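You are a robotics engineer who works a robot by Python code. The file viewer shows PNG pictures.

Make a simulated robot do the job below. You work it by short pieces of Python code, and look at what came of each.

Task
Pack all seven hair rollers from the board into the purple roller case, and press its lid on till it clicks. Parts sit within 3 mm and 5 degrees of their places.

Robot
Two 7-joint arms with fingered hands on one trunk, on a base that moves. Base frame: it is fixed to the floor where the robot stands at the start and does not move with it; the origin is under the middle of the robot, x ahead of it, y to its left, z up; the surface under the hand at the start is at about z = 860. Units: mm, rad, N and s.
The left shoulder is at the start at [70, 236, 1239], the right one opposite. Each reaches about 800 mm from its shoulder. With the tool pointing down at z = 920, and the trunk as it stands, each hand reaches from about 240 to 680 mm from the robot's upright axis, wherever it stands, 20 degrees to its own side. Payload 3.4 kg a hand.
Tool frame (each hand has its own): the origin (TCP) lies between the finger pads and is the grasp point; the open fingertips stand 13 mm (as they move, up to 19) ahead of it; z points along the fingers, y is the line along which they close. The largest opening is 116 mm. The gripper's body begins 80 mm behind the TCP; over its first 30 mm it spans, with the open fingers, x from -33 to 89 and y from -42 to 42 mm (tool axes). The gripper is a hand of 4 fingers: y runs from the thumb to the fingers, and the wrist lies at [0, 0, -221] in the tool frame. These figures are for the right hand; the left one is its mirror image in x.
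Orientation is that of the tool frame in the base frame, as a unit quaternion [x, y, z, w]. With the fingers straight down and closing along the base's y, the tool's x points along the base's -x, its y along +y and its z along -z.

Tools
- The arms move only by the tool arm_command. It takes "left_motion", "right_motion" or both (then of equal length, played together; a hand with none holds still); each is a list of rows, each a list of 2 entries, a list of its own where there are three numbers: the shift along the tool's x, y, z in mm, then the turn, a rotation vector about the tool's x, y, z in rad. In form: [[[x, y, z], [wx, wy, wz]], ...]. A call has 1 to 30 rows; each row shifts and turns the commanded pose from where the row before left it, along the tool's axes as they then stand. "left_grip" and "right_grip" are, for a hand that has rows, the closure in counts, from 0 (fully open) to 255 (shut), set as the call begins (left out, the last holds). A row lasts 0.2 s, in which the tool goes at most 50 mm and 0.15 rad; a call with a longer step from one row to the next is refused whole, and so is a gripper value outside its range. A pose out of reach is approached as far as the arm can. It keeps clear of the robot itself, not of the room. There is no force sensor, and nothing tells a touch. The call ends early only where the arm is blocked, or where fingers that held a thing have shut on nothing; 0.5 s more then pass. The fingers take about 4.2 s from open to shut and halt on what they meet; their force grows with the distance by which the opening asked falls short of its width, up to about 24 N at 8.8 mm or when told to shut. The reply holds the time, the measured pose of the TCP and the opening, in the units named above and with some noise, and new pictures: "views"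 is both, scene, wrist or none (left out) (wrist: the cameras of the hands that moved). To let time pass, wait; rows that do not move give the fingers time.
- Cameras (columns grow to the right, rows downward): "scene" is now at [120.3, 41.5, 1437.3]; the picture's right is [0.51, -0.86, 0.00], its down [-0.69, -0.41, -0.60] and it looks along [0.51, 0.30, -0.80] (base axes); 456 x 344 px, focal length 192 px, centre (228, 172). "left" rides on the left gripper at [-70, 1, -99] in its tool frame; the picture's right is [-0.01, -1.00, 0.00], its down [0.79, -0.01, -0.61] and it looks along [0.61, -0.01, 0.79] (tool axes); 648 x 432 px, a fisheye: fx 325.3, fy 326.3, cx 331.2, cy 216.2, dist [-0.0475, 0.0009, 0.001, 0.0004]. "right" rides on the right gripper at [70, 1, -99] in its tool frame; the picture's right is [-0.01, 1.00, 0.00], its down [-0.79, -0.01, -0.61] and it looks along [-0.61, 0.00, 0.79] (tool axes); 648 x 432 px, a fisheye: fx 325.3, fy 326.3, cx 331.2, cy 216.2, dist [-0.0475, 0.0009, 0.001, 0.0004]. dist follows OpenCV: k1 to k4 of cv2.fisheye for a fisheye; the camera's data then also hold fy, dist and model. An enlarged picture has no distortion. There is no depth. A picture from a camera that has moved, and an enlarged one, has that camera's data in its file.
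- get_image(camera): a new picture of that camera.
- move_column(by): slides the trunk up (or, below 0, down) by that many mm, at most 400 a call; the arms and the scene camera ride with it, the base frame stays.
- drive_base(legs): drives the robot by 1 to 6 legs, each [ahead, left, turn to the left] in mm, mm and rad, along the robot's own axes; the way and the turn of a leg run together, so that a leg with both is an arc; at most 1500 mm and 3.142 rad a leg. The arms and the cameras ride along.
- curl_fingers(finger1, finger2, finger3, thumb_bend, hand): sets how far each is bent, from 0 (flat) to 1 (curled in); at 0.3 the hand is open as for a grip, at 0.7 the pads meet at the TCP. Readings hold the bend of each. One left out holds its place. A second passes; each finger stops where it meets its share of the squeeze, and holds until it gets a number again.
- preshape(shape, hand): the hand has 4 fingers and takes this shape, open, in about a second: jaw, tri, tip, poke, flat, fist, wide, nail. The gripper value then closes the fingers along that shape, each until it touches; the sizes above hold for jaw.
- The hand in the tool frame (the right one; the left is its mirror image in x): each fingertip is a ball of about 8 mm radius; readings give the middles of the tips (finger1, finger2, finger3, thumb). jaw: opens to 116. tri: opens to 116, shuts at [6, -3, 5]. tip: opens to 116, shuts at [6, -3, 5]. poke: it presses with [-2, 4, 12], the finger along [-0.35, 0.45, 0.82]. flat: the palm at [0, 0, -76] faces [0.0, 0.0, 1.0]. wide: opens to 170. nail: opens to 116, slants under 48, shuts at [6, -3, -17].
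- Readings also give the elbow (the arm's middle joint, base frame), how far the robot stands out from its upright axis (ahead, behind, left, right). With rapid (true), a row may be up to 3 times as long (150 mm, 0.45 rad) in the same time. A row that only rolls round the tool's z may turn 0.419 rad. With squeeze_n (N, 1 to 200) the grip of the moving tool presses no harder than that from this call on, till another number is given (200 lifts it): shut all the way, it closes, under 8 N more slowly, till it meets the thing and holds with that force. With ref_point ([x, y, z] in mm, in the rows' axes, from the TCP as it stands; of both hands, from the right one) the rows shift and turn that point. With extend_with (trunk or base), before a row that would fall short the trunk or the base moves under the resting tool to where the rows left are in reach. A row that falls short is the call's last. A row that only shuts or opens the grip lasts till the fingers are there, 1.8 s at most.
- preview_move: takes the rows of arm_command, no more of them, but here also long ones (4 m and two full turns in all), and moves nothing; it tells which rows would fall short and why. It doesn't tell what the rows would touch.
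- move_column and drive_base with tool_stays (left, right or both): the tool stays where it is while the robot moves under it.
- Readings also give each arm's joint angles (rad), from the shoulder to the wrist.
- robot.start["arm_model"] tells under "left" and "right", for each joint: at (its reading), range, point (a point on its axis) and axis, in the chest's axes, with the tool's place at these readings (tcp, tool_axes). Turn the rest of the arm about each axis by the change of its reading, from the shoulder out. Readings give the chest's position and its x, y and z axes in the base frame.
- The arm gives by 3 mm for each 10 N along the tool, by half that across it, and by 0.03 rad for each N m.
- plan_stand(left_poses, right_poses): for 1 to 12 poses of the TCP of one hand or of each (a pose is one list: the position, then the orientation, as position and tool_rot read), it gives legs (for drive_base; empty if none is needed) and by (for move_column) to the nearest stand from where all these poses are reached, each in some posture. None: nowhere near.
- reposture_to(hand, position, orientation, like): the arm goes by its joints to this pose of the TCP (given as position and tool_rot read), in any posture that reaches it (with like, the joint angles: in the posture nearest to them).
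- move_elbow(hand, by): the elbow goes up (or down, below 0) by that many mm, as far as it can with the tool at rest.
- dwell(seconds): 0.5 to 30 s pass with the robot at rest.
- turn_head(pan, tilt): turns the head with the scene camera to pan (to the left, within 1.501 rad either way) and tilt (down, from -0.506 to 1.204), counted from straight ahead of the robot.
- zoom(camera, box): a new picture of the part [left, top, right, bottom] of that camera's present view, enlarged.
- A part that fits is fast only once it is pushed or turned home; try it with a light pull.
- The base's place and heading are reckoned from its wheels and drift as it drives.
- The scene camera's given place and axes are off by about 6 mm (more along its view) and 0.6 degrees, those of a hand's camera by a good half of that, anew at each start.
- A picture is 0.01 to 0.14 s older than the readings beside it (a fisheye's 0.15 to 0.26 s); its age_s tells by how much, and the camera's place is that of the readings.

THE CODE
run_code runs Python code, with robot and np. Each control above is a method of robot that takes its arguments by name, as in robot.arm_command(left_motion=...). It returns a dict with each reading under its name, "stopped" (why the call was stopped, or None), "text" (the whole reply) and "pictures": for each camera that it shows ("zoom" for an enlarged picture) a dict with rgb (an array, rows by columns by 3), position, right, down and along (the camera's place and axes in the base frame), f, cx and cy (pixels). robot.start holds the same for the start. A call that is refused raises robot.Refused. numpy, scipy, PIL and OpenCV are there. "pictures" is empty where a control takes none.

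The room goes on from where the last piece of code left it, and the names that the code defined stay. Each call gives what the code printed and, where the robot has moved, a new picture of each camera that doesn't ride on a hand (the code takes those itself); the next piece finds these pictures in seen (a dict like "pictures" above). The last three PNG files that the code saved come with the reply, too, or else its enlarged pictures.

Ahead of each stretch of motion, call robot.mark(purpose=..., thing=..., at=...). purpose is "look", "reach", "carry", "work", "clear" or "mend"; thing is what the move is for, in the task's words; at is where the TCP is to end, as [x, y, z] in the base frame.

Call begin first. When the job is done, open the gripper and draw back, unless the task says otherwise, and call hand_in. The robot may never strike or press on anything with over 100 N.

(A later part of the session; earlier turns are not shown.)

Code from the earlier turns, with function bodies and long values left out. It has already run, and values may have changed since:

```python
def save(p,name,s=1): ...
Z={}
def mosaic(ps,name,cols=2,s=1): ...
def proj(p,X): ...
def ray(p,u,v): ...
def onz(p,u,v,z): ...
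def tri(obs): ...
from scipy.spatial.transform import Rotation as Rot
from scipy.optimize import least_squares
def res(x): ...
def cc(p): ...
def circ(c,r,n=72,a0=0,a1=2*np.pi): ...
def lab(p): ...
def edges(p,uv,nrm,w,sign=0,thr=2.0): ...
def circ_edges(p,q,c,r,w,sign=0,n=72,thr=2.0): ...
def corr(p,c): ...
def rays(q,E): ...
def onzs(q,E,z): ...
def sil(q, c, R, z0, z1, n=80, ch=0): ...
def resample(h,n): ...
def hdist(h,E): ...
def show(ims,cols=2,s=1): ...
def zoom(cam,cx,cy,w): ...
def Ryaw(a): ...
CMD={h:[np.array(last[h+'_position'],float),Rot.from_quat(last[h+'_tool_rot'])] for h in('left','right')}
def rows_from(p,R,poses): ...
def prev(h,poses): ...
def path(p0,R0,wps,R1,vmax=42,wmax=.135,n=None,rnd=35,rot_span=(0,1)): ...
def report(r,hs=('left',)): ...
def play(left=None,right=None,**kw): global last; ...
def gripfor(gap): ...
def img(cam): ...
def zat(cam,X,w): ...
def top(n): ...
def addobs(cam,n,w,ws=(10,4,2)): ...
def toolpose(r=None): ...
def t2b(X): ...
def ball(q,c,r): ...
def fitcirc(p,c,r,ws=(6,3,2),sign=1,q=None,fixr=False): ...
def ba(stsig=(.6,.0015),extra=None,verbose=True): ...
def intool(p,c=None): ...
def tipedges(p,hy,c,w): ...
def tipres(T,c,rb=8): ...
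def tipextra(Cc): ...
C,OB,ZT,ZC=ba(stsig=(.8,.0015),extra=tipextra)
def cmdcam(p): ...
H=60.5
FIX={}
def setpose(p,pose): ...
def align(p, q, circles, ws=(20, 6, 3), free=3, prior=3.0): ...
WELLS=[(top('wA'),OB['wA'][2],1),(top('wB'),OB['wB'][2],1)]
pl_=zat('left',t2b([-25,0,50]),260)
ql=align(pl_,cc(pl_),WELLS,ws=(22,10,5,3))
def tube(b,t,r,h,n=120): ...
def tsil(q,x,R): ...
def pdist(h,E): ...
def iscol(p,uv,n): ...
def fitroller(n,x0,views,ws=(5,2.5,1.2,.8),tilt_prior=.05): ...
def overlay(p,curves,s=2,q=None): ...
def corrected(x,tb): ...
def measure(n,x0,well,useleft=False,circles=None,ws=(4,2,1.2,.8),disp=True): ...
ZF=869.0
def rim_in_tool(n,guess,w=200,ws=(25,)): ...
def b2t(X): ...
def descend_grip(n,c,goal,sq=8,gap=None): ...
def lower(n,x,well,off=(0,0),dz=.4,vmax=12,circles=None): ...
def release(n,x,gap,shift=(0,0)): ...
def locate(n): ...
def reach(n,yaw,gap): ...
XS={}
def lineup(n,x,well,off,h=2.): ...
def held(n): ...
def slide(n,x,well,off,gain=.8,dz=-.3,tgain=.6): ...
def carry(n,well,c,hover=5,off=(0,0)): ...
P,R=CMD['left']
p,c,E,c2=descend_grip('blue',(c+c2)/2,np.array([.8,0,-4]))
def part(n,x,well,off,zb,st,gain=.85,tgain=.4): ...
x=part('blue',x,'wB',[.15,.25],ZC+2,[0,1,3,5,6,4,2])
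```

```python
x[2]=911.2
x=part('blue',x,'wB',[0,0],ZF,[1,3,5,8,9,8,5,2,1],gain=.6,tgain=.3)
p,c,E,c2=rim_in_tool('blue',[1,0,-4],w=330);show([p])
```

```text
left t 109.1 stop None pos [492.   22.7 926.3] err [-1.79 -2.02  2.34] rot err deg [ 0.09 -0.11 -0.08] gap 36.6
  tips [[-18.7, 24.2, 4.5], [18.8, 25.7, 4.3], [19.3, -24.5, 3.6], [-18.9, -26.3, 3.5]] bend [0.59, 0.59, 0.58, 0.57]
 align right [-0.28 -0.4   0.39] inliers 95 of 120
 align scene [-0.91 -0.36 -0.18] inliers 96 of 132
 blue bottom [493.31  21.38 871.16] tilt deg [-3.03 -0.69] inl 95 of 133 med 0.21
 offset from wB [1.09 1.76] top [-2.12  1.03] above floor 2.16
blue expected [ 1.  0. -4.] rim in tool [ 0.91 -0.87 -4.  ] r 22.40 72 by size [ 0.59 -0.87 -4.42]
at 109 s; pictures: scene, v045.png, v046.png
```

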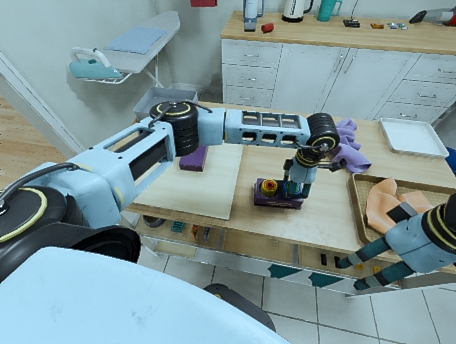

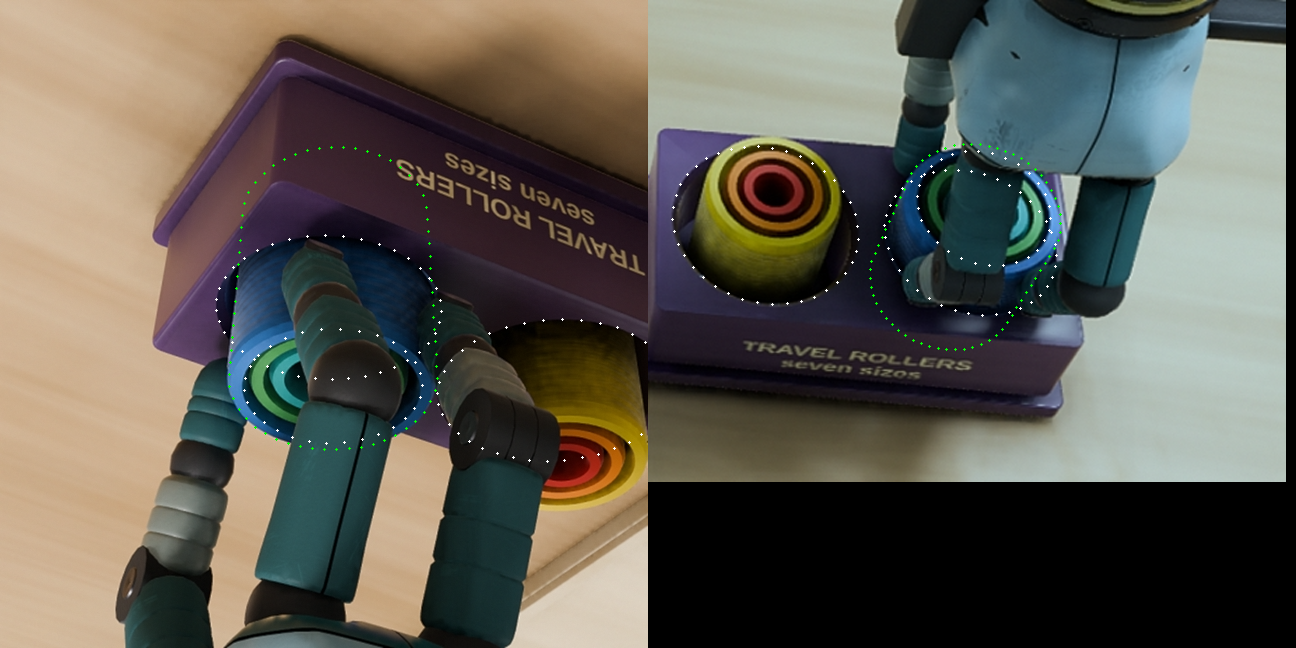

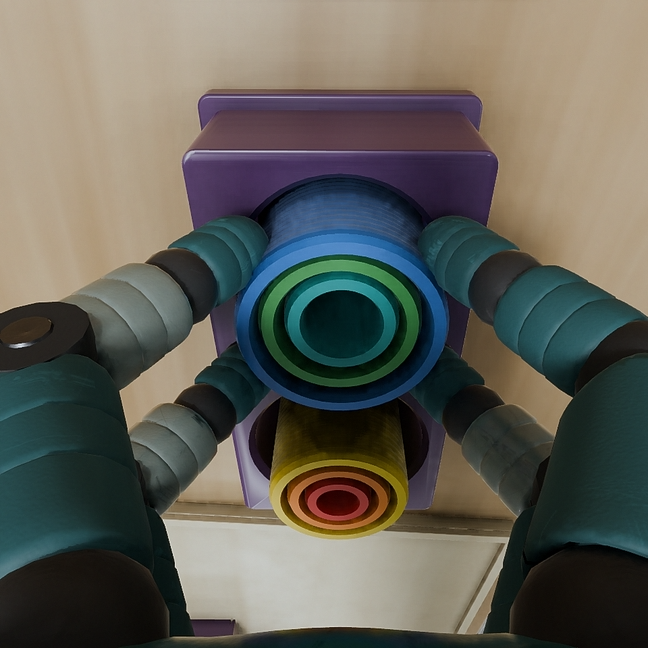

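```python
g=top('pink');t=prev('left',[(CMD['left'][0]+[0,0,60],-66),(g+[0,0,60],-50),(g-[0,0,5],-50),(g+[0,0,95],-50)]);print(t)
x[2]=ZF+1.5
release('blue',x,54,shift=(.6,-.3))
if t.startswith('every'):
    c,c2,k=reach('pink',-50,62)
    XS['blue']=measure('blue',np.r_[OB['wB'][:2],ZF,0,0],'wB',disp=False)
```

```text
every row is in reach
left fingertips at the last pose, as now bent (base frame): [[458.0, 503.0, 1021.0], [435.0, 533.0, 1021.0], [396.0, 501.0, 1020.0], [420.0, 471.0, 1021.0]]
left t 109.5 stop None pos [492.5  22.7 925.9] err [-1.89 -1.72  3.24] rot err deg [-0.06 -0.14 -0.08] gap 36.6
  tips [[-18.7, 24.2, 4.5], [18.8, 25.7, 4.3], [19.3, -24.5, 3.6], [-18.9, -26.3, 3.5]] bend [0.59, 0.59, 0.58, 0.57]
left t 110.5 stop None pos [491.7  21.6 924.6] err [-2.69 -2.82  1.94] rot err deg [-0.06 -0.14 -0.08] gap 54.3
  tips [[-18.9, 34.9, 5.1], [19.1, 34.7, 3.8], [19.3, -34.6, 3.8], [-18.7, -34.5, 4.7]] bend [0.51, 0.52, 0.52, 0.51]
left t 114.9 stop None pos [429.9 504.9 954.7] err [-0.9  -2.05  1.59] rot err deg [ 0.1  -0.05 -0.16] gap 60.9
  tips [[-18.9, 39.3, 4.2], [18.9, 38.0, 4.4], [18.9, -39.0, 4.0], [-19.6, -38.7, 4.6]] bend [0.49, 0.49, 0.49, 0.49]
pink expected [ 0.02 -0.8  27.08] rim in tool [-3.19 -1.82 27.08] r 25.46 68 by size [-3.6  -1.81 26.33]
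 align right [ 0.16  1.4  -0.13] inliers 127 of 137
 align scene [-0.86  1.18 -0.64] inliers 92 of 116
 blue bottom [491.14  20.45 869.2 ] tilt deg [-0.01  0.02] inl 204 of 244 med 0.07
 offset from wB [-1.08  0.82] top [-1.09  0.84] above floor 0.20
at 115 s; pictures: scene, v047.png
```

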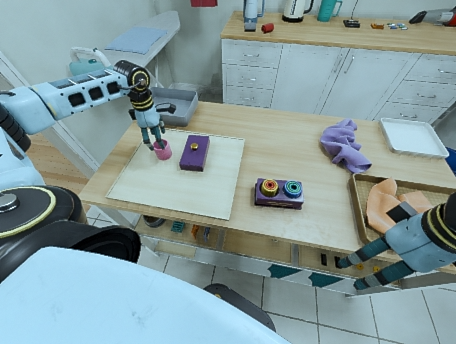

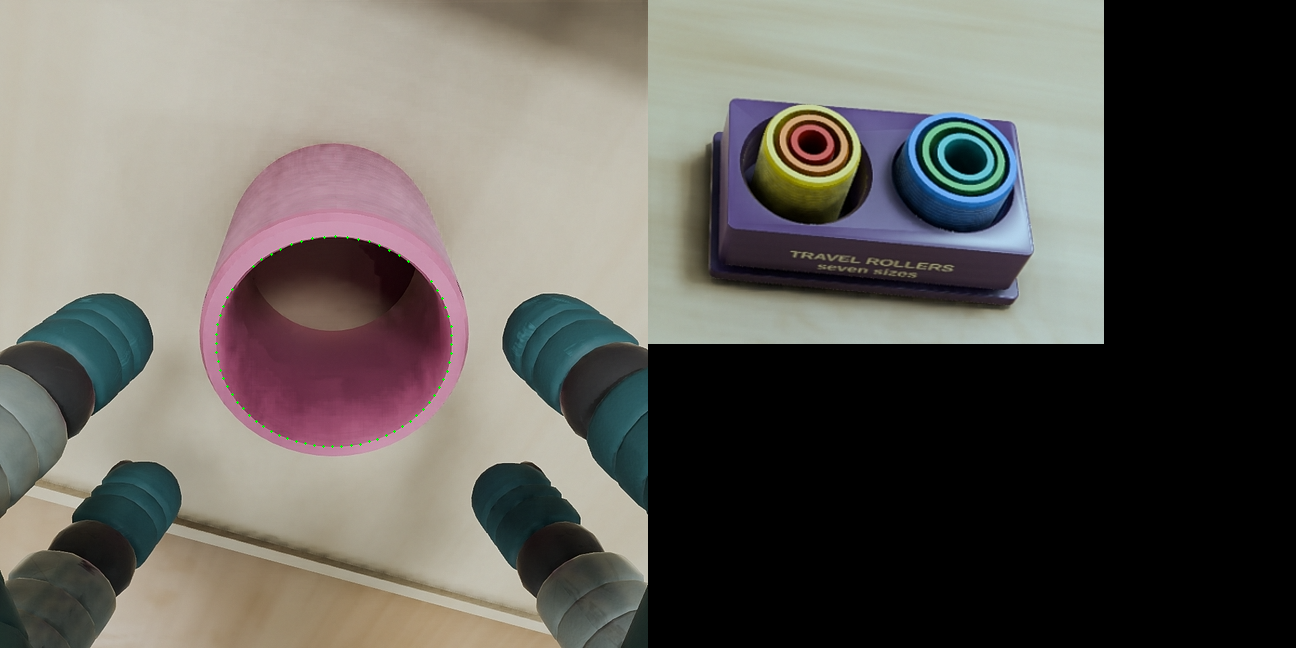

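```python
LIDP=[zat('scene',[487,394,900],76)]
p,c,E,c2=descend_grip('pink',(c+c2)/2,np.array([.8,0,-4]))
OFFC=np.array([1.0,4.8,-1.5])
if held('pink'): x=carry('pink','wA',c2,off=[-.2,.2])
```

```text
left t 116.2 stop None pos [431.9 500.1 923.4] err [-0.2  -2.48  0.99] rot err deg [ 0.1  -0.05 -0.16] gap 60.9
  tips [[-18.9, 39.3, 4.2], [18.9, 38.0, 4.4], [18.9, -39.0, 4.0], [-19.6, -38.7, 4.6]] bend [0.49, 0.49, 0.49, 0.49]
pink expected [ 0.8  0.  -4. ] rim in tool [ 2.84  0.93 -4.  ] r 25.06 72 by size [ 3.59  0.93 -3.05]
left t 117.9 stop None pos [431.5 504.1 924.6] err [-0.09 -0.25  2.19] rot err deg [ 0.1  -0.05 -0.16] gap 42.1
  tips [[-19.2, 28.2, 4.3], [18.7, 29.4, 3.6], [18.9, -30.3, 4.1], [-19.5, -27.5, 3.7]] bend [0.56, 0.55, 0.55, 0.56]
pink expected [ 0.8  0.  -4. ] rim in tool [ 2.04 -0.17 -4.  ] r 25.41 71 by size [ 1.74 -0.17 -4.39]
tips circle [ 1.24 -0.16 34.63] pad give 1.9
left t 122.4 stop None pos [462.4  85.7 989.9] err [-2.48 -2.63  0.79] rot err deg [-0.16 -0.03 -0.08] gap 42.1
  tips [[-19.2, 28.2, 4.3], [18.7, 29.4, 3.6], [18.9, -30.3, 4.1], [-19.5, -27.5, 3.7]] bend [0.56, 0.55, 0.55, 0.56]
 align right [-0.22 -0.29  0.31] inliers 136 of 148
 align scene [-0.19 -0.09 -0.09] inliers 139 of 169
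 pink bottom [460.29  83.92 934.18] tilt deg [0.92 0.16] inl 150 of 184 med 0.18
 offset from wA [-2.93 -0.94] top [-1.96 -0.77] above floor 65.18
at 122 s; pictures: scene, v048.png, v049.png
```

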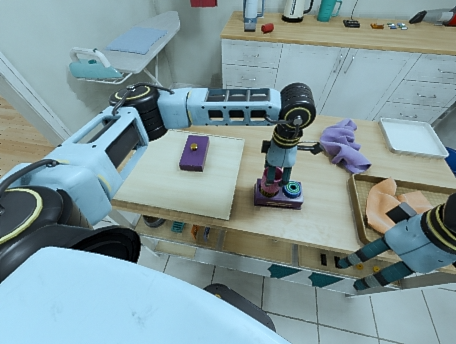

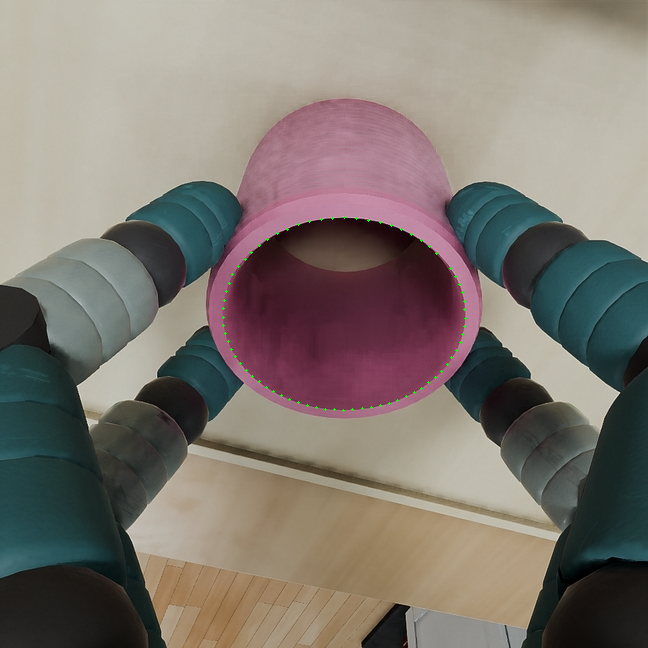

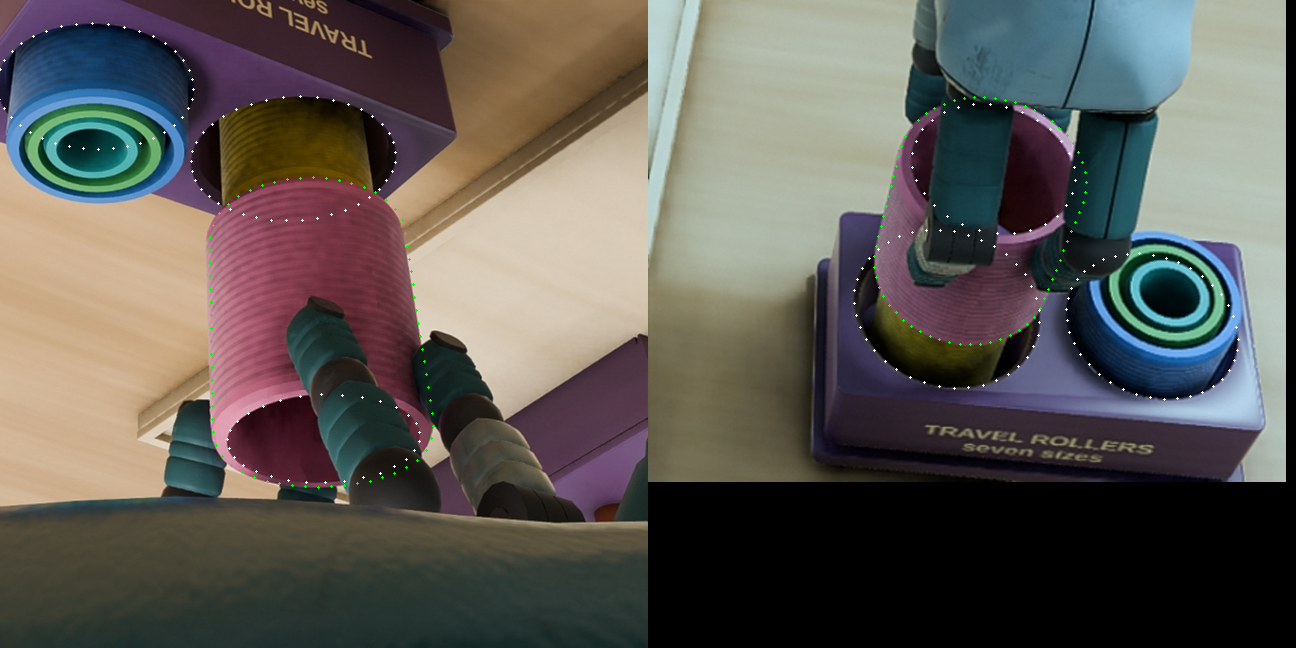

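```python
x=part('pink',x,'wA',[-.2,.2],ZF+H+2,[1,1],gain=.78,tgain=.5)
if np.hypot(*(x[:2]-OB['wA'][:2]-[-.2,.2]))<1.7:
    x=slide('pink',x,'wA',[-.1,.1],gain=.55,tgain=.3,dz=0)
```

```text
left t 123.0 stop None pos [463.3  85.8 989.1] err [-3.26 -3.34  2.66] rot err deg [ 0.05 -0.17 -0.01] gap 42.1
  tips [[-19.2, 28.2, 4.3], [18.7, 29.4, 3.6], [18.9, -30.3, 4.1], [-19.5, -27.5, 3.7]] bend [0.56, 0.55, 0.55, 0.56]
 align right [-0.27 -0.33  0.45] inliers 134 of 149
 align scene [-0.18 -0.05 -0.08] inliers 131 of 163
 pink bottom [462.07  85.32 933.4 ] tilt deg [-0.01  0.17] inl 167 of 196 med 0.12
 offset from wA [-1.14  0.46] top [-1.15  0.64] above floor 64.40
left t 125.7 stop None pos [465.2  87.1 924.5] err [-1.94 -1.8   2.46] rot err deg [ 0.   -0.18 -0.01] gap 42.1
  tips [[-19.2, 28.2, 4.3], [18.7, 29.4, 3.6], [18.9, -30.3, 4.1], [-19.5, -27.5, 3.7]] bend [0.56, 0.55, 0.55, 0.56]
 align right [-0.45 -0.42  0.59] inliers 85 of 106
 align scene [ 0.33 -0.16 -0.9 ] inliers 83 of 120
 pink bottom [464.81  85.69 869.52] tilt deg [-0.76  0.31] inl 102 of 117 med 0.10
 offset from wA [1.59 0.83] top [0.79 1.16] above floor 0.52
pink expected [ 2.  0. -4.] rim in tool [ 2.09 -0.28 -4.  ] r 25.41 72 by size [ 1.79 -0.28 -4.39]
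at 126 s; pictures: scene, v050.png, v051.png, v052.png
```

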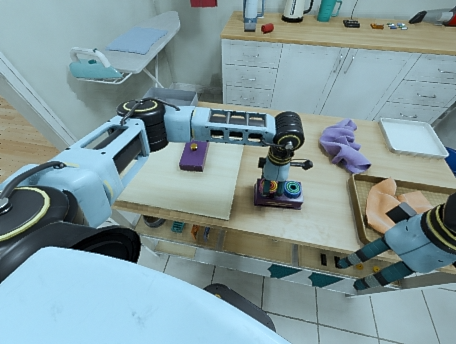

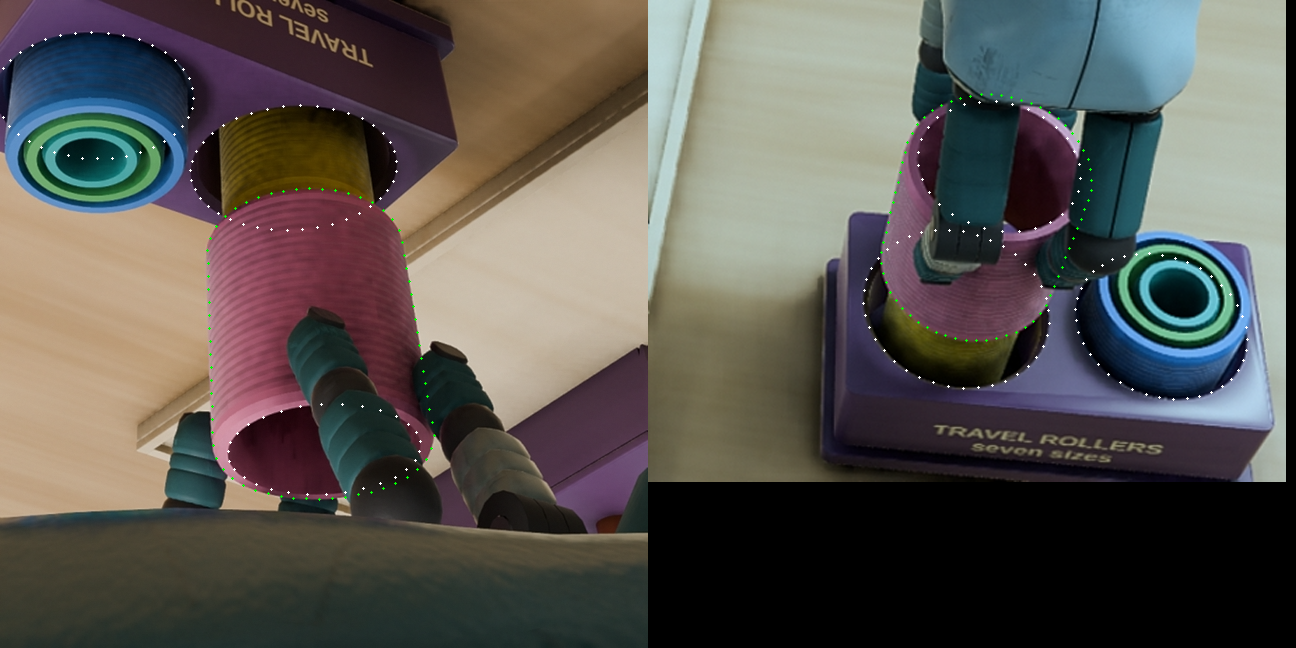

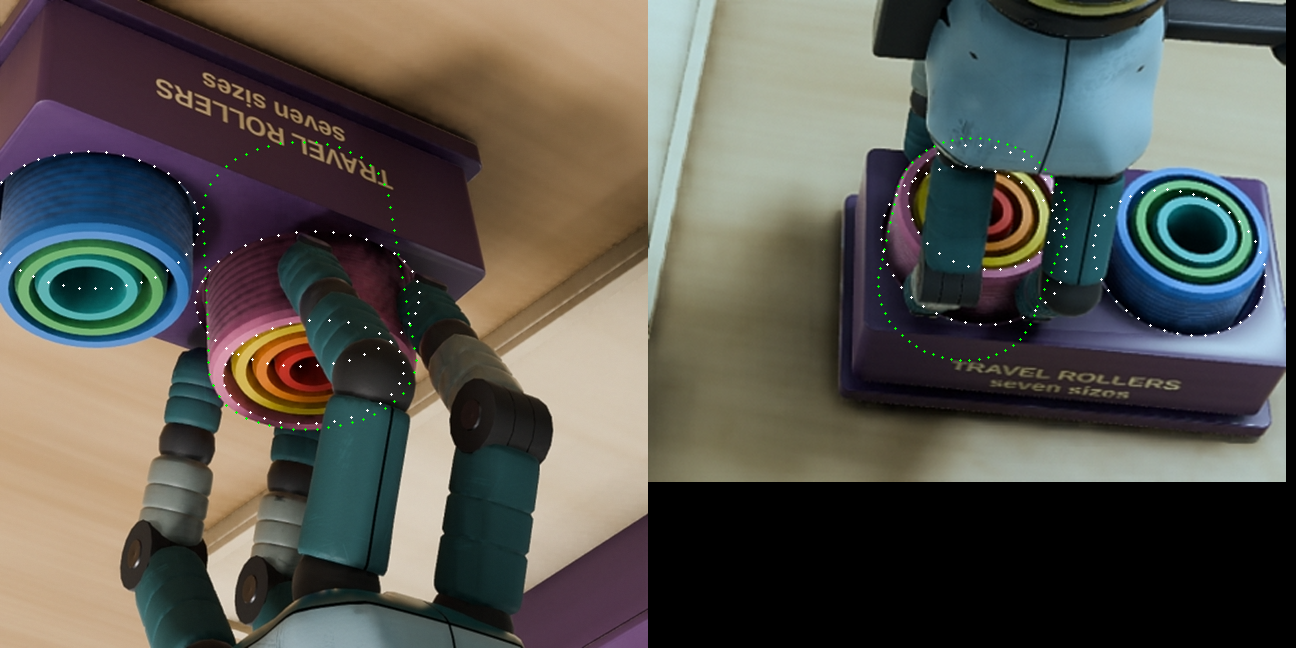

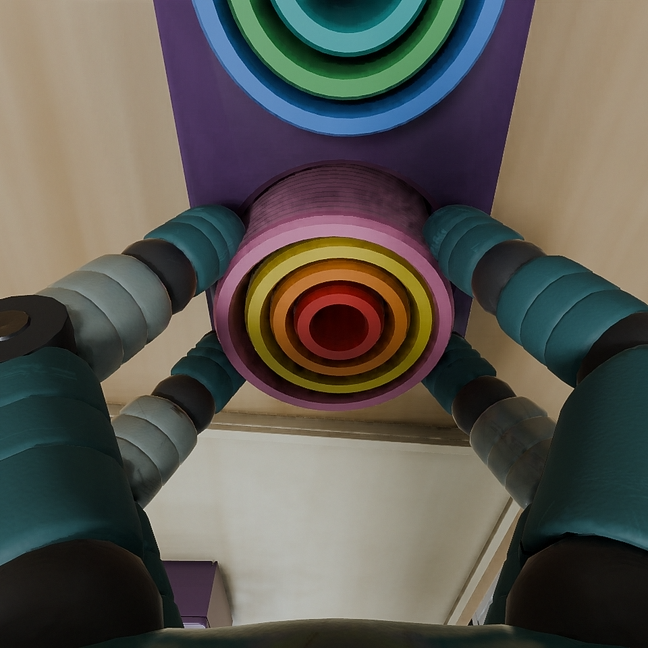

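```python
def seg_edges(p,q,A,B,w,n=25,trim=.08,thr=2.):
    X=A+(B-A)*np.linspace(trim,1-trim,n)[:,None];uv=proj(q,X);t=np.gradient(uv,axis=0);nr=np.c_[t[:,1],-t[:,0]];nr/=np.linalg.norm(nr,axis=1)[:,None]
    k=q['f']/(((A+B)/2-q['position'])@q['along'])
    return edges(p,uv,nr,max(2,w*k),thr=thr)[0]
def seg_res(q,A,B,E):
    n=np.cross(A-q['position'],B-q['position']);n/=np.linalg.norm(n)
    return rays(q,E)@n*np.linalg.norm((A+B)/2-q['position'])
def boxpts(c,R,L,W,h):
    # c: middle of the top face; corners 0-3 on top, 4-7 below
    S=[(-1,-1),(1,-1),(1,1),(-1,1)];return c+R.apply([[a*L/2,b*W/2,z] for z in(0,-h) for a,b in S])
def fitsegs(model,x0,views,ws=(4,2,1),scale=None,prior=None):
    x=np.array(x0,float)
    for w in ws:
        P=model(x);M=[(q,i,j,seg_edges(p,q,P[i],P[j],w)) for p,q,segs in views for i,j in segs]
        def f(y):
            P=model(y);return np.concatenate([seg_res(q,P[i],P[j],E) for q,i,j,E in M if len(E)]+([] if prior is None else [(y-x0)/prior*.2]))
        x=least_squares(f,x,loss='cauchy',f_scale=max(.2,w/5)).x
    e=f(x);print(' fit',x,'inl',int((np.abs(e)<.5).sum()),'of',len(e))
    P=model(x)
    return x,[overlay(p,[P[i]+(P[j]-P[i])*np.linspace(0,1,14)[:,None] for i,j in segs],s=1.4 if p['cam']=='scene' else 1,q=q) for p,q,segs in views]
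Rz=lambda a:Rot.from_euler('z',a,degrees=True)
TOPS=[(0,1),(1,2),(2,3),(3,0)]
V=[]
for k,segs in (('r1',[(1,2),(2,3),(3,0)]),('s5',[(1,2),(2,3)]),('r5.2_wA',[(2,3),(3,0)]),('r5.2_wB',[(2,3),(2,6)]),('l3',[(0,1),(1,2)])):
    V.append((Z[k],align(Z[k],cc(Z[k]),WELLS,ws=(8,4,2)),segs))
V.append((pl_,ql,[(0,1),(2,3)]))
xc,ims=fitsegs(lambda x:boxpts(np.r_[x[:2],ZC-.5],Rz(x[2]),x[3],x[4],36),[476.5,55,-66,145,76],V)
show(ims,cols=3,s=.8)
V=[(LIDP[0],cc(LIDP[0]),[(1,2),(2,3),(4,5),(7,4),(3,7),(0,1),(3,0)]),(Z['r2'],cc(Z['r2']),[(1,2),(2,3),(4,5),(7,4),(3,7)]),(Z['l2'],cc(Z['l2']),[(0,1),(3,0)]),(Z['l1'],cc(Z['l1']),[(2,3)])]
xl,ims=fitsegs(lambda x:boxpts(x[:3],Rz(x[3]),x[4],x[5],x[6]),[488,394,902.5,24,153,85,35.5],V)
show(ims,cols=2,s=.9)
```

```text
align right [ 0.27  1.43 -0.67] inliers 243 of 243
 align scene [-0.09 -0.01  0.13] inliers 229 of 242
 align right [ 0.5  -0.7  -0.13] inliers 195 of 195
 align right [ 0.26 -0.86  0.15] inliers 187 of 188
 align left [-0.95 -0.26  0.11] inliers 234 of 238
 fit [476.96  54.06 -66.06 143.37  75.86] inl 253 of 255
 fit [489.36 396.07 901.67  23.7  152.92  84.31  36.  ] inl 280 of 331
at 126 s; pictures: v053.png, v054.png
```

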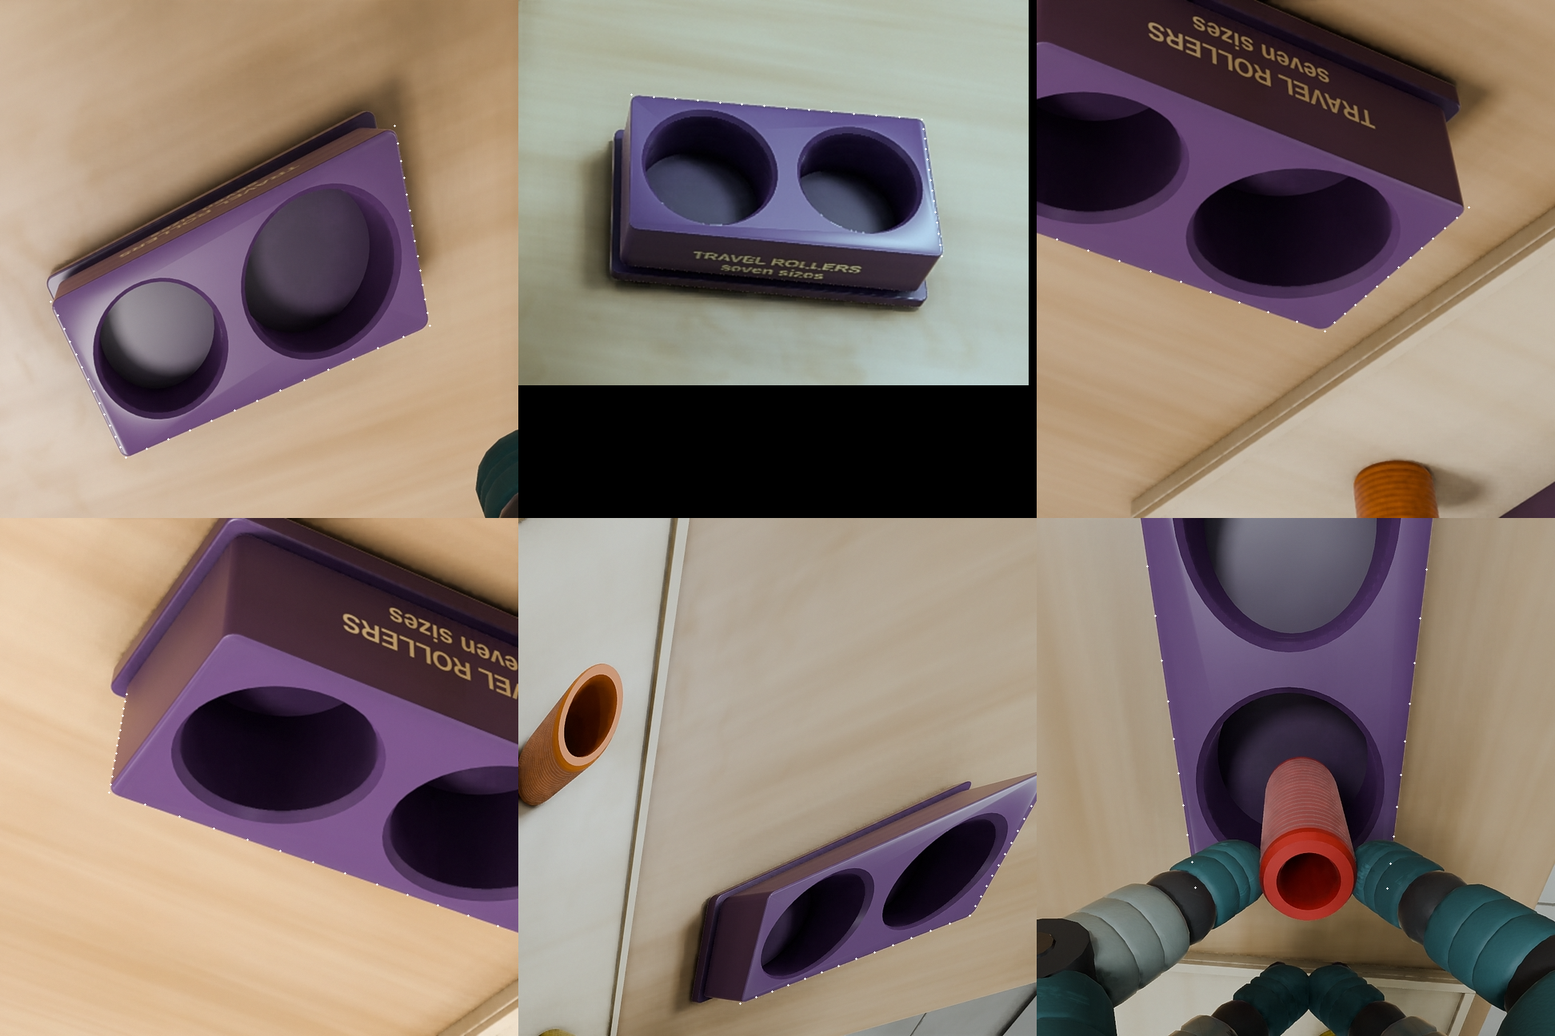

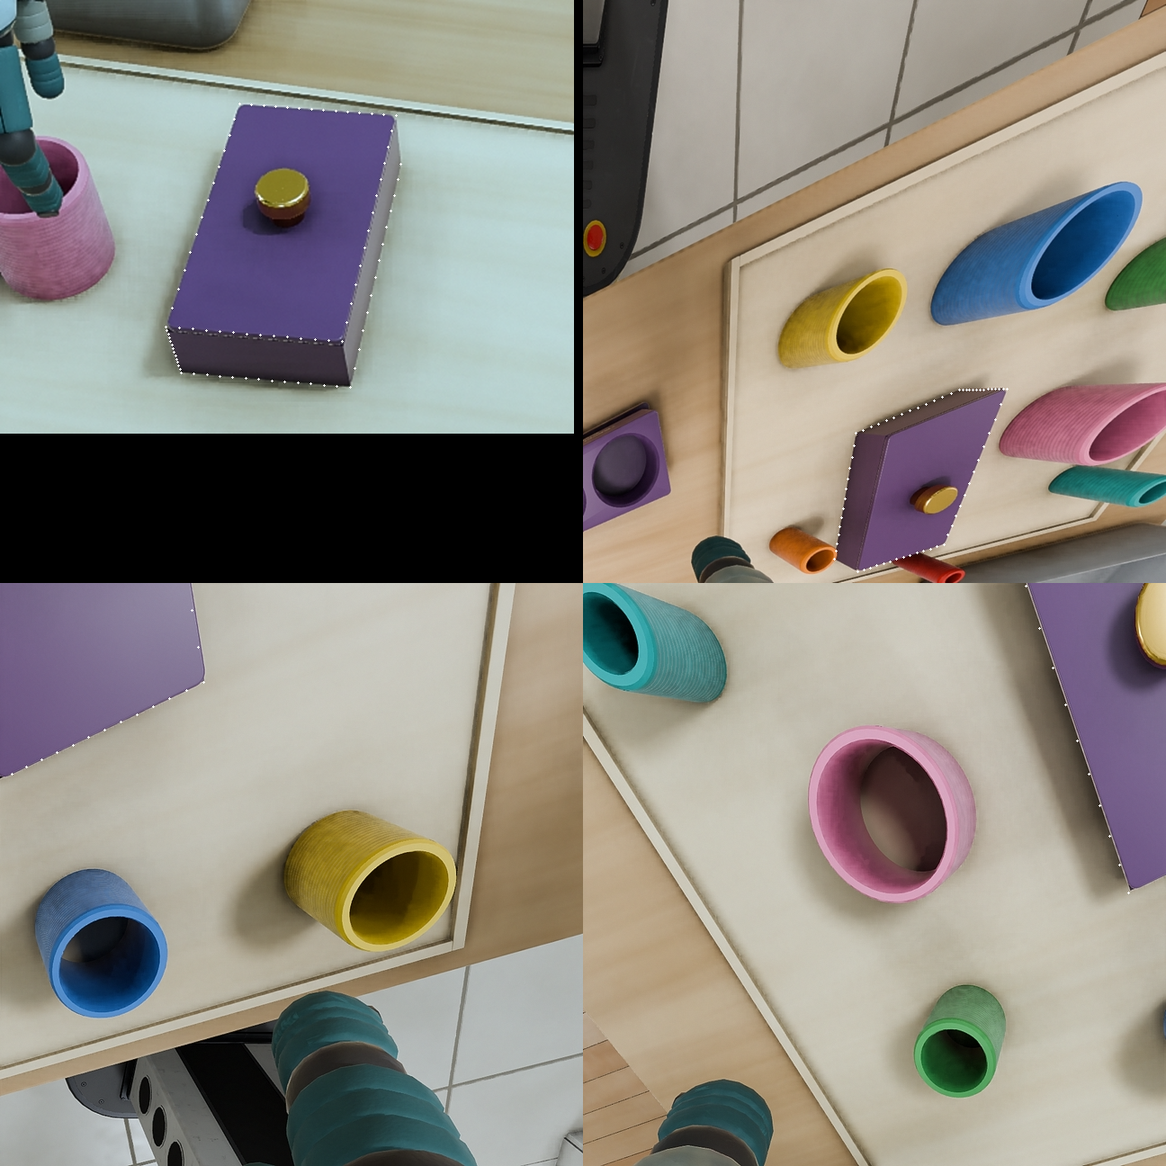

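```python
g=np.array([xl[0]+1.5,xl[1]+1.5,894.])
t=prev('left',[(CMD['left'][0]+[0,0,60],-66),(g+[0,0,80],23.7),(g,23.7),(g+[0,0,95],23.7),([477,54,990],-66),([477,54,915],-66)]);print(t)
x[2]=ZF+.7
release('pink',x,60,shift=(-.7,-.7))
assert t.startswith('every')
P,R=CMD['left']
robot.mark(purpose='reach',thing='lid of the roller case',at=g.tolist())
ps=path(P,R,[P+[0,0,62],g+[0,0,85],g+[0,0,36]],Ryaw(23.7),rnd=32,rot_span=(.1,.92),wmax=.148)
play(ps,left_grip=0)
last=robot.preshape(shape='jaw',hand='left');report(last)
pl=zat('left',[xl[0],xl[1],902],400)
a=zat('scene',[477,54,915],60);b=zat('right',[477,54,915],150)
show([overlay(pl,[boxpts(xl[:3],Rz(xl[3]),*xl[4:])],1),overlay(a,[],1.4),b],cols=3)
```

```text
every row is in reach
left fingertips at the last pose, as now bent (base frame): [[508.0, 46.0, 913.0], [495.0, 81.0, 913.0], [440.0, 57.0, 912.0], [457.0, 23.0, 912.0]]
left t 126.3 stop None pos [463.6  87.1 924.5] err [-2.84 -1.1   2.96] rot err deg [ 0.   -0.18 -0.01] gap 42.1
  tips [[-19.2, 28.2, 4.3], [18.7, 29.4, 3.6], [18.9, -30.3, 4.1], [-19.5, -27.5, 3.7]] bend [0.56, 0.55, 0.55, 0.56]
left t 127.3 stop None pos [464.7  86.2 924. ] err [-1.74 -2.    2.46] rot err deg [-0.03 -0.02 -0.01] gap 60.2
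  tips [[-19.3, 38.3, 3.8], [18.4, 39.4, 4.9], [19.2, -37.6, 4.5], [-19.5, -37.4, 3.8]] bend [0.49, 0.49, 0.49, 0.49]
left t 131.6 stop None pos [488.9 394.3 931.3] err [-1.96 -3.27  1.3 ] rot err deg [-0.22 -0.05 -0.16] gap 115.9
  tips [[-18.8, 65.3, 4.6], [18.8, 65.8, 5.0], [19.4, -66.5, 4.2], [-19.1, -66.4, 5.9]] bend [0.3, 0.3, 0.3, 0.3]
left t 132.5 stop None pos [489.  394.2 931.4] err [-1.86 -3.37  1.4 ] rot err deg [-0.22 -0.05 -0.16] gap 115.9
  tips [[-18.8, 65.3, 4.6], [18.8, 65.8, 5.0], [19.4, -66.5, 4.2], [-19.1, -66.4, 5.9]] bend [0.3, 0.3, 0.3, 0.3]
at 132 s; pictures: scene, v055.png
```

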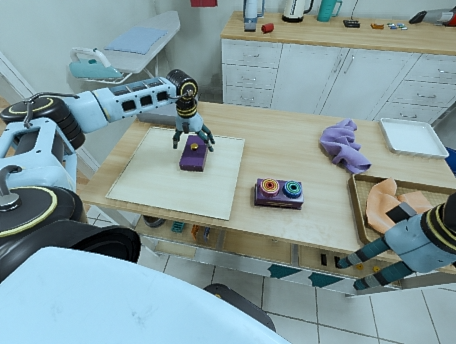

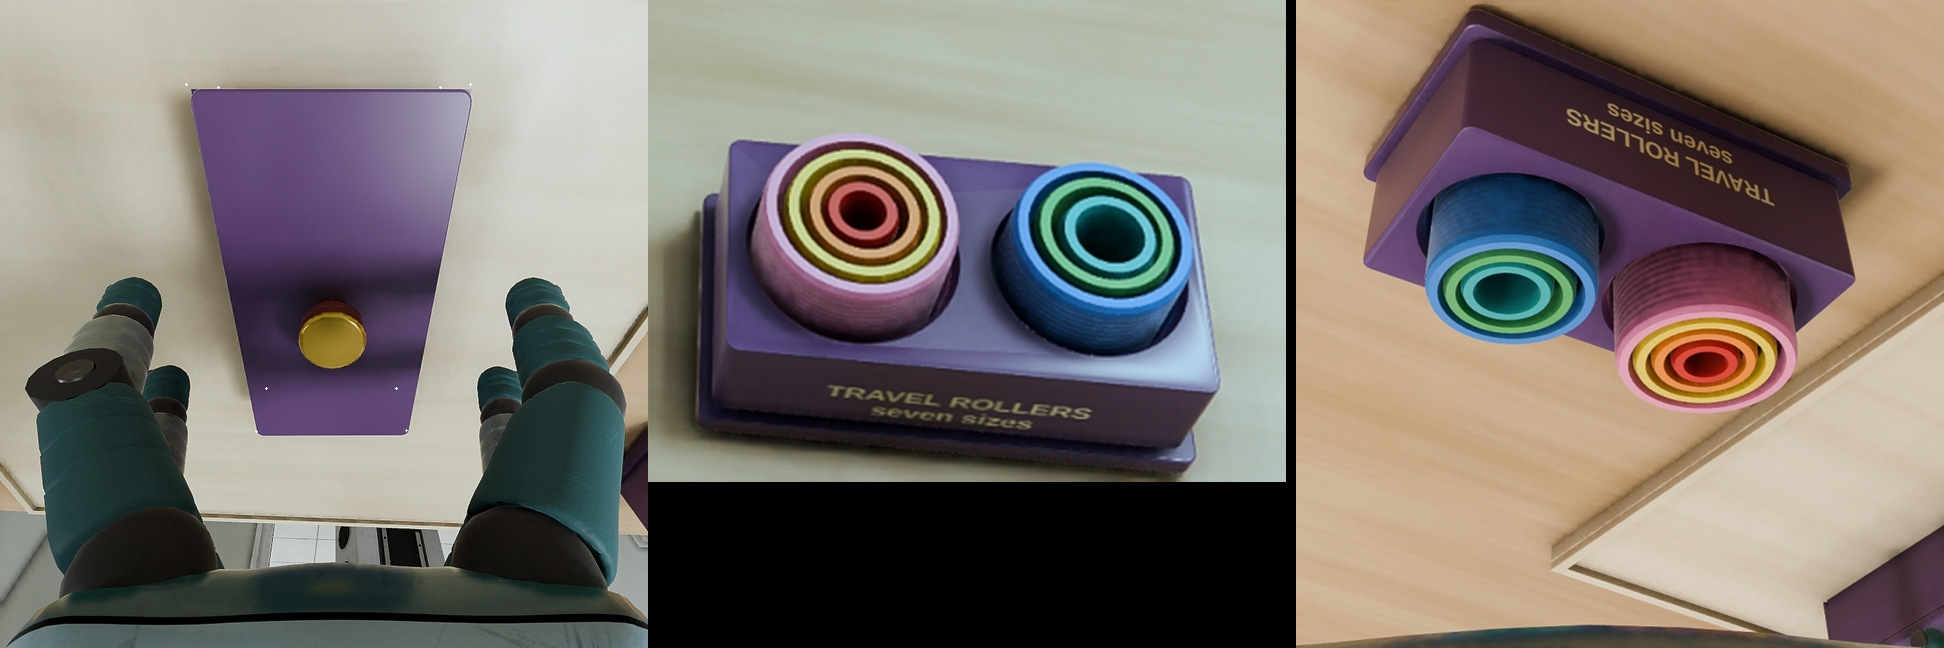

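```python
CASE=boxpts(np.r_[xc[:2],ZC-.5],Rz(xc[2]),xc[3],xc[4],36)
# foot plate of the case, from the first pictures
V=[(Z[k],align(Z[k],cc(Z[k]),WELLS,ws=(8,4,2)),segs) for k,segs in (('r1',[(0,1)]),('s5',[(3,0),(0,1)]),('r5.2_wB',[(1,2),(0,1)]),('r5.2_wA',[(0,1)]),('l3',[(2,3)]))]
xf,ims=fitsegs(lambda x:boxpts(np.r_[xc[:2],x[0]],Rz(xc[2]),x[1],x[2],6),[869,153,85],V,ws=(2,1,.7))
for p_,cam in((a,'scene'),(b,'right')):
    q=setpose(p_,FIX[cam]);p0=q['position'].copy()
    q['position']=p0+([-.9,1.,-.6] if cam=='scene' else [.1,1.1,-.1])
    segs=[(CASE[2],CASE[3]),(CASE[1],CASE[2])] if cam=='scene' else [(CASE[2],CASE[3]),(CASE[3],CASE[0])]
    Es=[seg_edges(p_,q,A,B,1.2,n=80,trim=.04) for A,B in segs];p1=q['position'].copy()
    def f(d):
        q['position']=p1+[d[0],d[1],0];return np.concatenate([seg_res(q,A,B,E) for (A,B),E in zip(segs,Es)])
    d=least_squares(f,[0,0],loss='cauchy',f_scale=.15).x;f(d);print(cam,'shift',d)
    for n,w in (('red','wA'),('orange','wA'),('yellow','wA'),('pink','wA'),('teal','wB'),('green','wB'),('blue','wB')):
        c,r,E,e=fitcirc(p_,np.r_[OB[w][:2],ZF+H+.1],OB[n][2],ws=(3,),q=q);print(' ',n,c[:2]-OB[w][:2],'dr %.2f'%(r-OB[n][2]),len(E))
Rflip=Rot.from_quat([0,1,0,0])
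def lidtool(x,L=xl[4],W=xl[5]): return boxpts(x[:3],Rot.from_rotvec(np.radians(x[3:6]))*Rflip,L,W,36)
xt,ims2=fitsegs(lambda x:lidtool(np.r_[x[:3],0,0,x[3]],L=x[4]),[0,0,29.5,0,152.5],[(pl,intool(pl),TOPS)])
show(ims[1:3]+ims2,cols=3)
```

```text
align right [ 0.27  1.43 -0.67] inliers 243 of 243
 align scene [-0.09 -0.01  0.13] inliers 229 of 242
 align right [ 0.26 -0.86  0.15] inliers 187 of 188
 align right [ 0.5  -0.7  -0.13] inliers 195 of 195
 align left [-0.95 -0.26  0.11] inliers 234 of 238
 fit [870.1  152.08  84.79] inl 148 of 151
scene shift [0.65 0.82]
  red [-0.42  1.55] dr 0.07 72
  orange [-0.43  0.94] dr 0.03 72
  yellow [-0.51  1.24] dr -0.02 72
  pink [-0.73  1.75] dr -0.03 72
  teal [-0.77  0.37] dr 0.02 72
  green [-0.87  1.46] dr -0.01 72
  blue [-1.46  1.76] dr -0.04 72
right shift [-0.21 -0.01]
  red [-0.29  0.67] dr 0.10 72
  orange [-0.28  0.06] dr 0.07 72
  yellow [-0.33  0.37] dr 0.04 72
  pink [-0.57  0.87] dr 0.03 72
  teal [-0.53 -0.44] dr 0.08 72
  green [-0.59  0.62] dr 0.05 72
  blue [-1.19  0.92] dr 0.03 72
 fit [  1.53   0.45  28.98  -0.3  153.12] inl 100 of 100
at 132 s; pictures: v056.png
```

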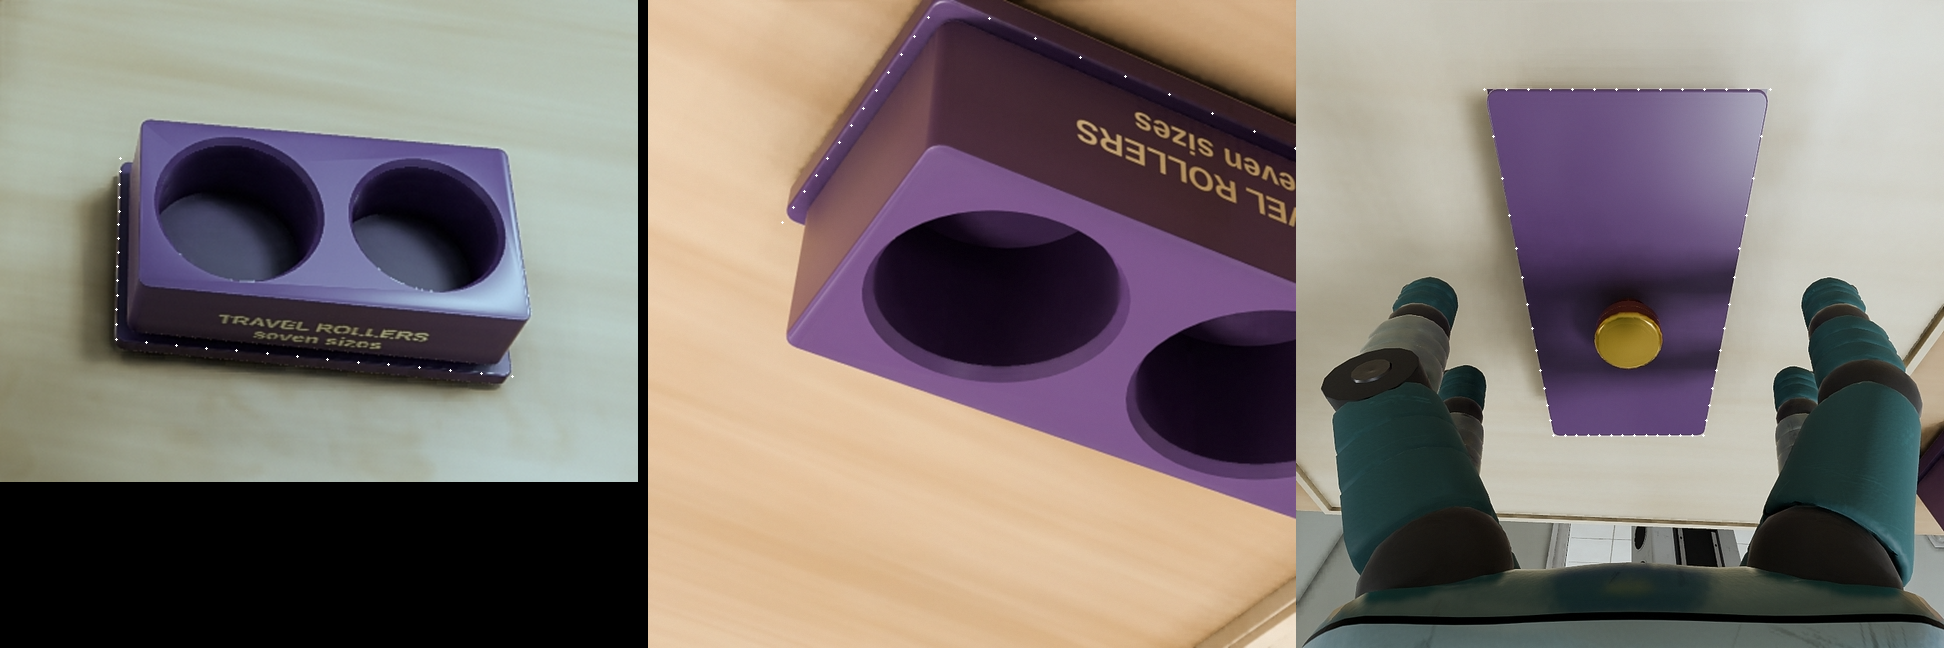

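```python
P,R=CMD['left'];g=P+R.apply([.5,.45,37]);R2=R*Rot.from_euler('z',-.3,degrees=True)
ps=path(P,R,[g],R2,vmax=13);play(ps+ps[-1:],left_grip=gripfor(100))
play([(g,R2)]*2,left_grip=255,squeeze_n=200)
def lid_in_tool(x0):
    p=zat('left',t2b([-15,0,0]),430)
    x,ims=fitsegs(lambda x:lidtool(x,L=153.1),x0,[(p,intool(p),TOPS)],prior=np.array([20,20,20,3,3,3]));return x,ims
xt,ims=lid_in_tool(np.array([1,0,-8,0,0,0.]));show(ims+[overlay(zat('scene',[489,396,900],76),[],1.4)])
```

```text
left t 133.8 stop None pos [489.7 394.1 895.5] err [-0.53 -3.68  2.5 ] rot err deg [-0.2  -0.16 -0.1 ] gap 98.6
  tips [[-18.9, 58.4, 5.3], [18.8, 58.3, 4.4], [19.0, -57.7, 5.1], [-19.0, -57.8, 3.5]] bend [0.36, 0.36, 0.36, 0.36]
left t 135.5 stop None pos [489.7 394.3 895.2] err [-0.53 -3.48  2.2 ] rot err deg [-0.09 -0.14 -0.1 ] gap 73.9
  tips [[-18.9, 48.7, 5.2], [18.8, 48.6, 5.3], [19.1, -44.7, 5.2], [-18.4, -45.6, 3.8]] bend [0.42, 0.42, 0.45, 0.47]
 fit [ 0.68  1.78 -8.42 -0.05  0.05 -0.2 ] inl 103 of 103
at 136 s; pictures: scene, v057.png
```

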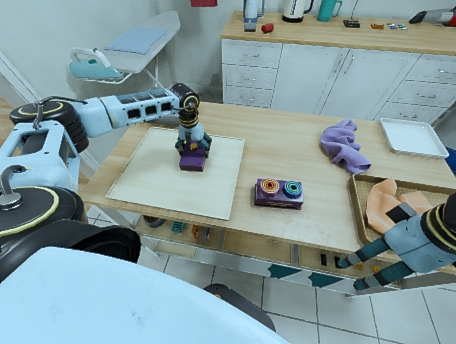

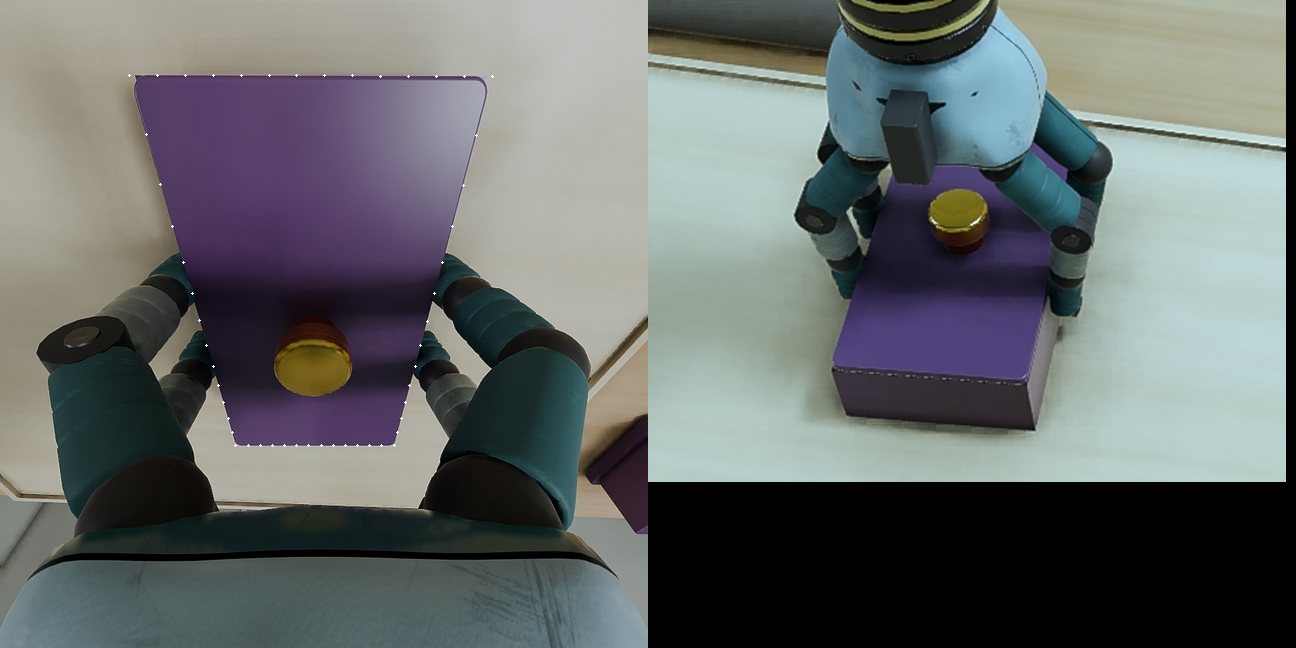

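```python
P,R=CMD['left'];RL=Ryaw(xc[2]-.1)
tgt=np.r_[xc[:2],ZC+6+36]+np.array([1.3,4.8,-1.8])-RL.apply(xt[:3])
robot.mark(purpose='carry',thing='lid of the roller case',at=(tgt-[0,0,12]).tolist())
ps=path(P,R,[np.r_[P[:2],995],np.r_[tgt[:2],995],tgt],RL,rnd=30,rot_span=(.1,.8),wmax=.148)
play(ps+ps[-1:]*2)
xt,ims=lid_in_tool(xt)
a=zat('scene',[477,54,915],70);b=zat('right',[477,54,915],170)
LB=lambda x:boxpts(x[:3],Rot.from_rotvec(np.radians([x[4],x[5],0]))*Rz(x[3]),152.9,84.3,36)
x0=np.r_[xc[:2],ZC+42,xc[2],0,0]
show([overlay(a,[LB(x0),CASE],1.4,q=setpose(a,FIX['scene'])),overlay(b,[LB(x0),CASE],1,q=setpose(b,FIX['right']))]+ims,cols=3)
```

```text
left t 140.0 stop None pos [475.5  55.3 942.2] err [-1.41 -2.21  2.94] rot err deg [-0.03 -0.25  0.08] gap 73.9
  tips [[-18.9, 48.7, 5.2], [18.8, 48.6, 5.3], [19.1, -44.7, 5.2], [-18.4, -45.6, 3.8]] bend [0.42, 0.42, 0.45, 0.47]
 fit [ 0.69  1.78 -8.38 -0.21 -0.03 -0.2 ] inl 97 of 100
at 140 s; pictures: scene, v058.png
```

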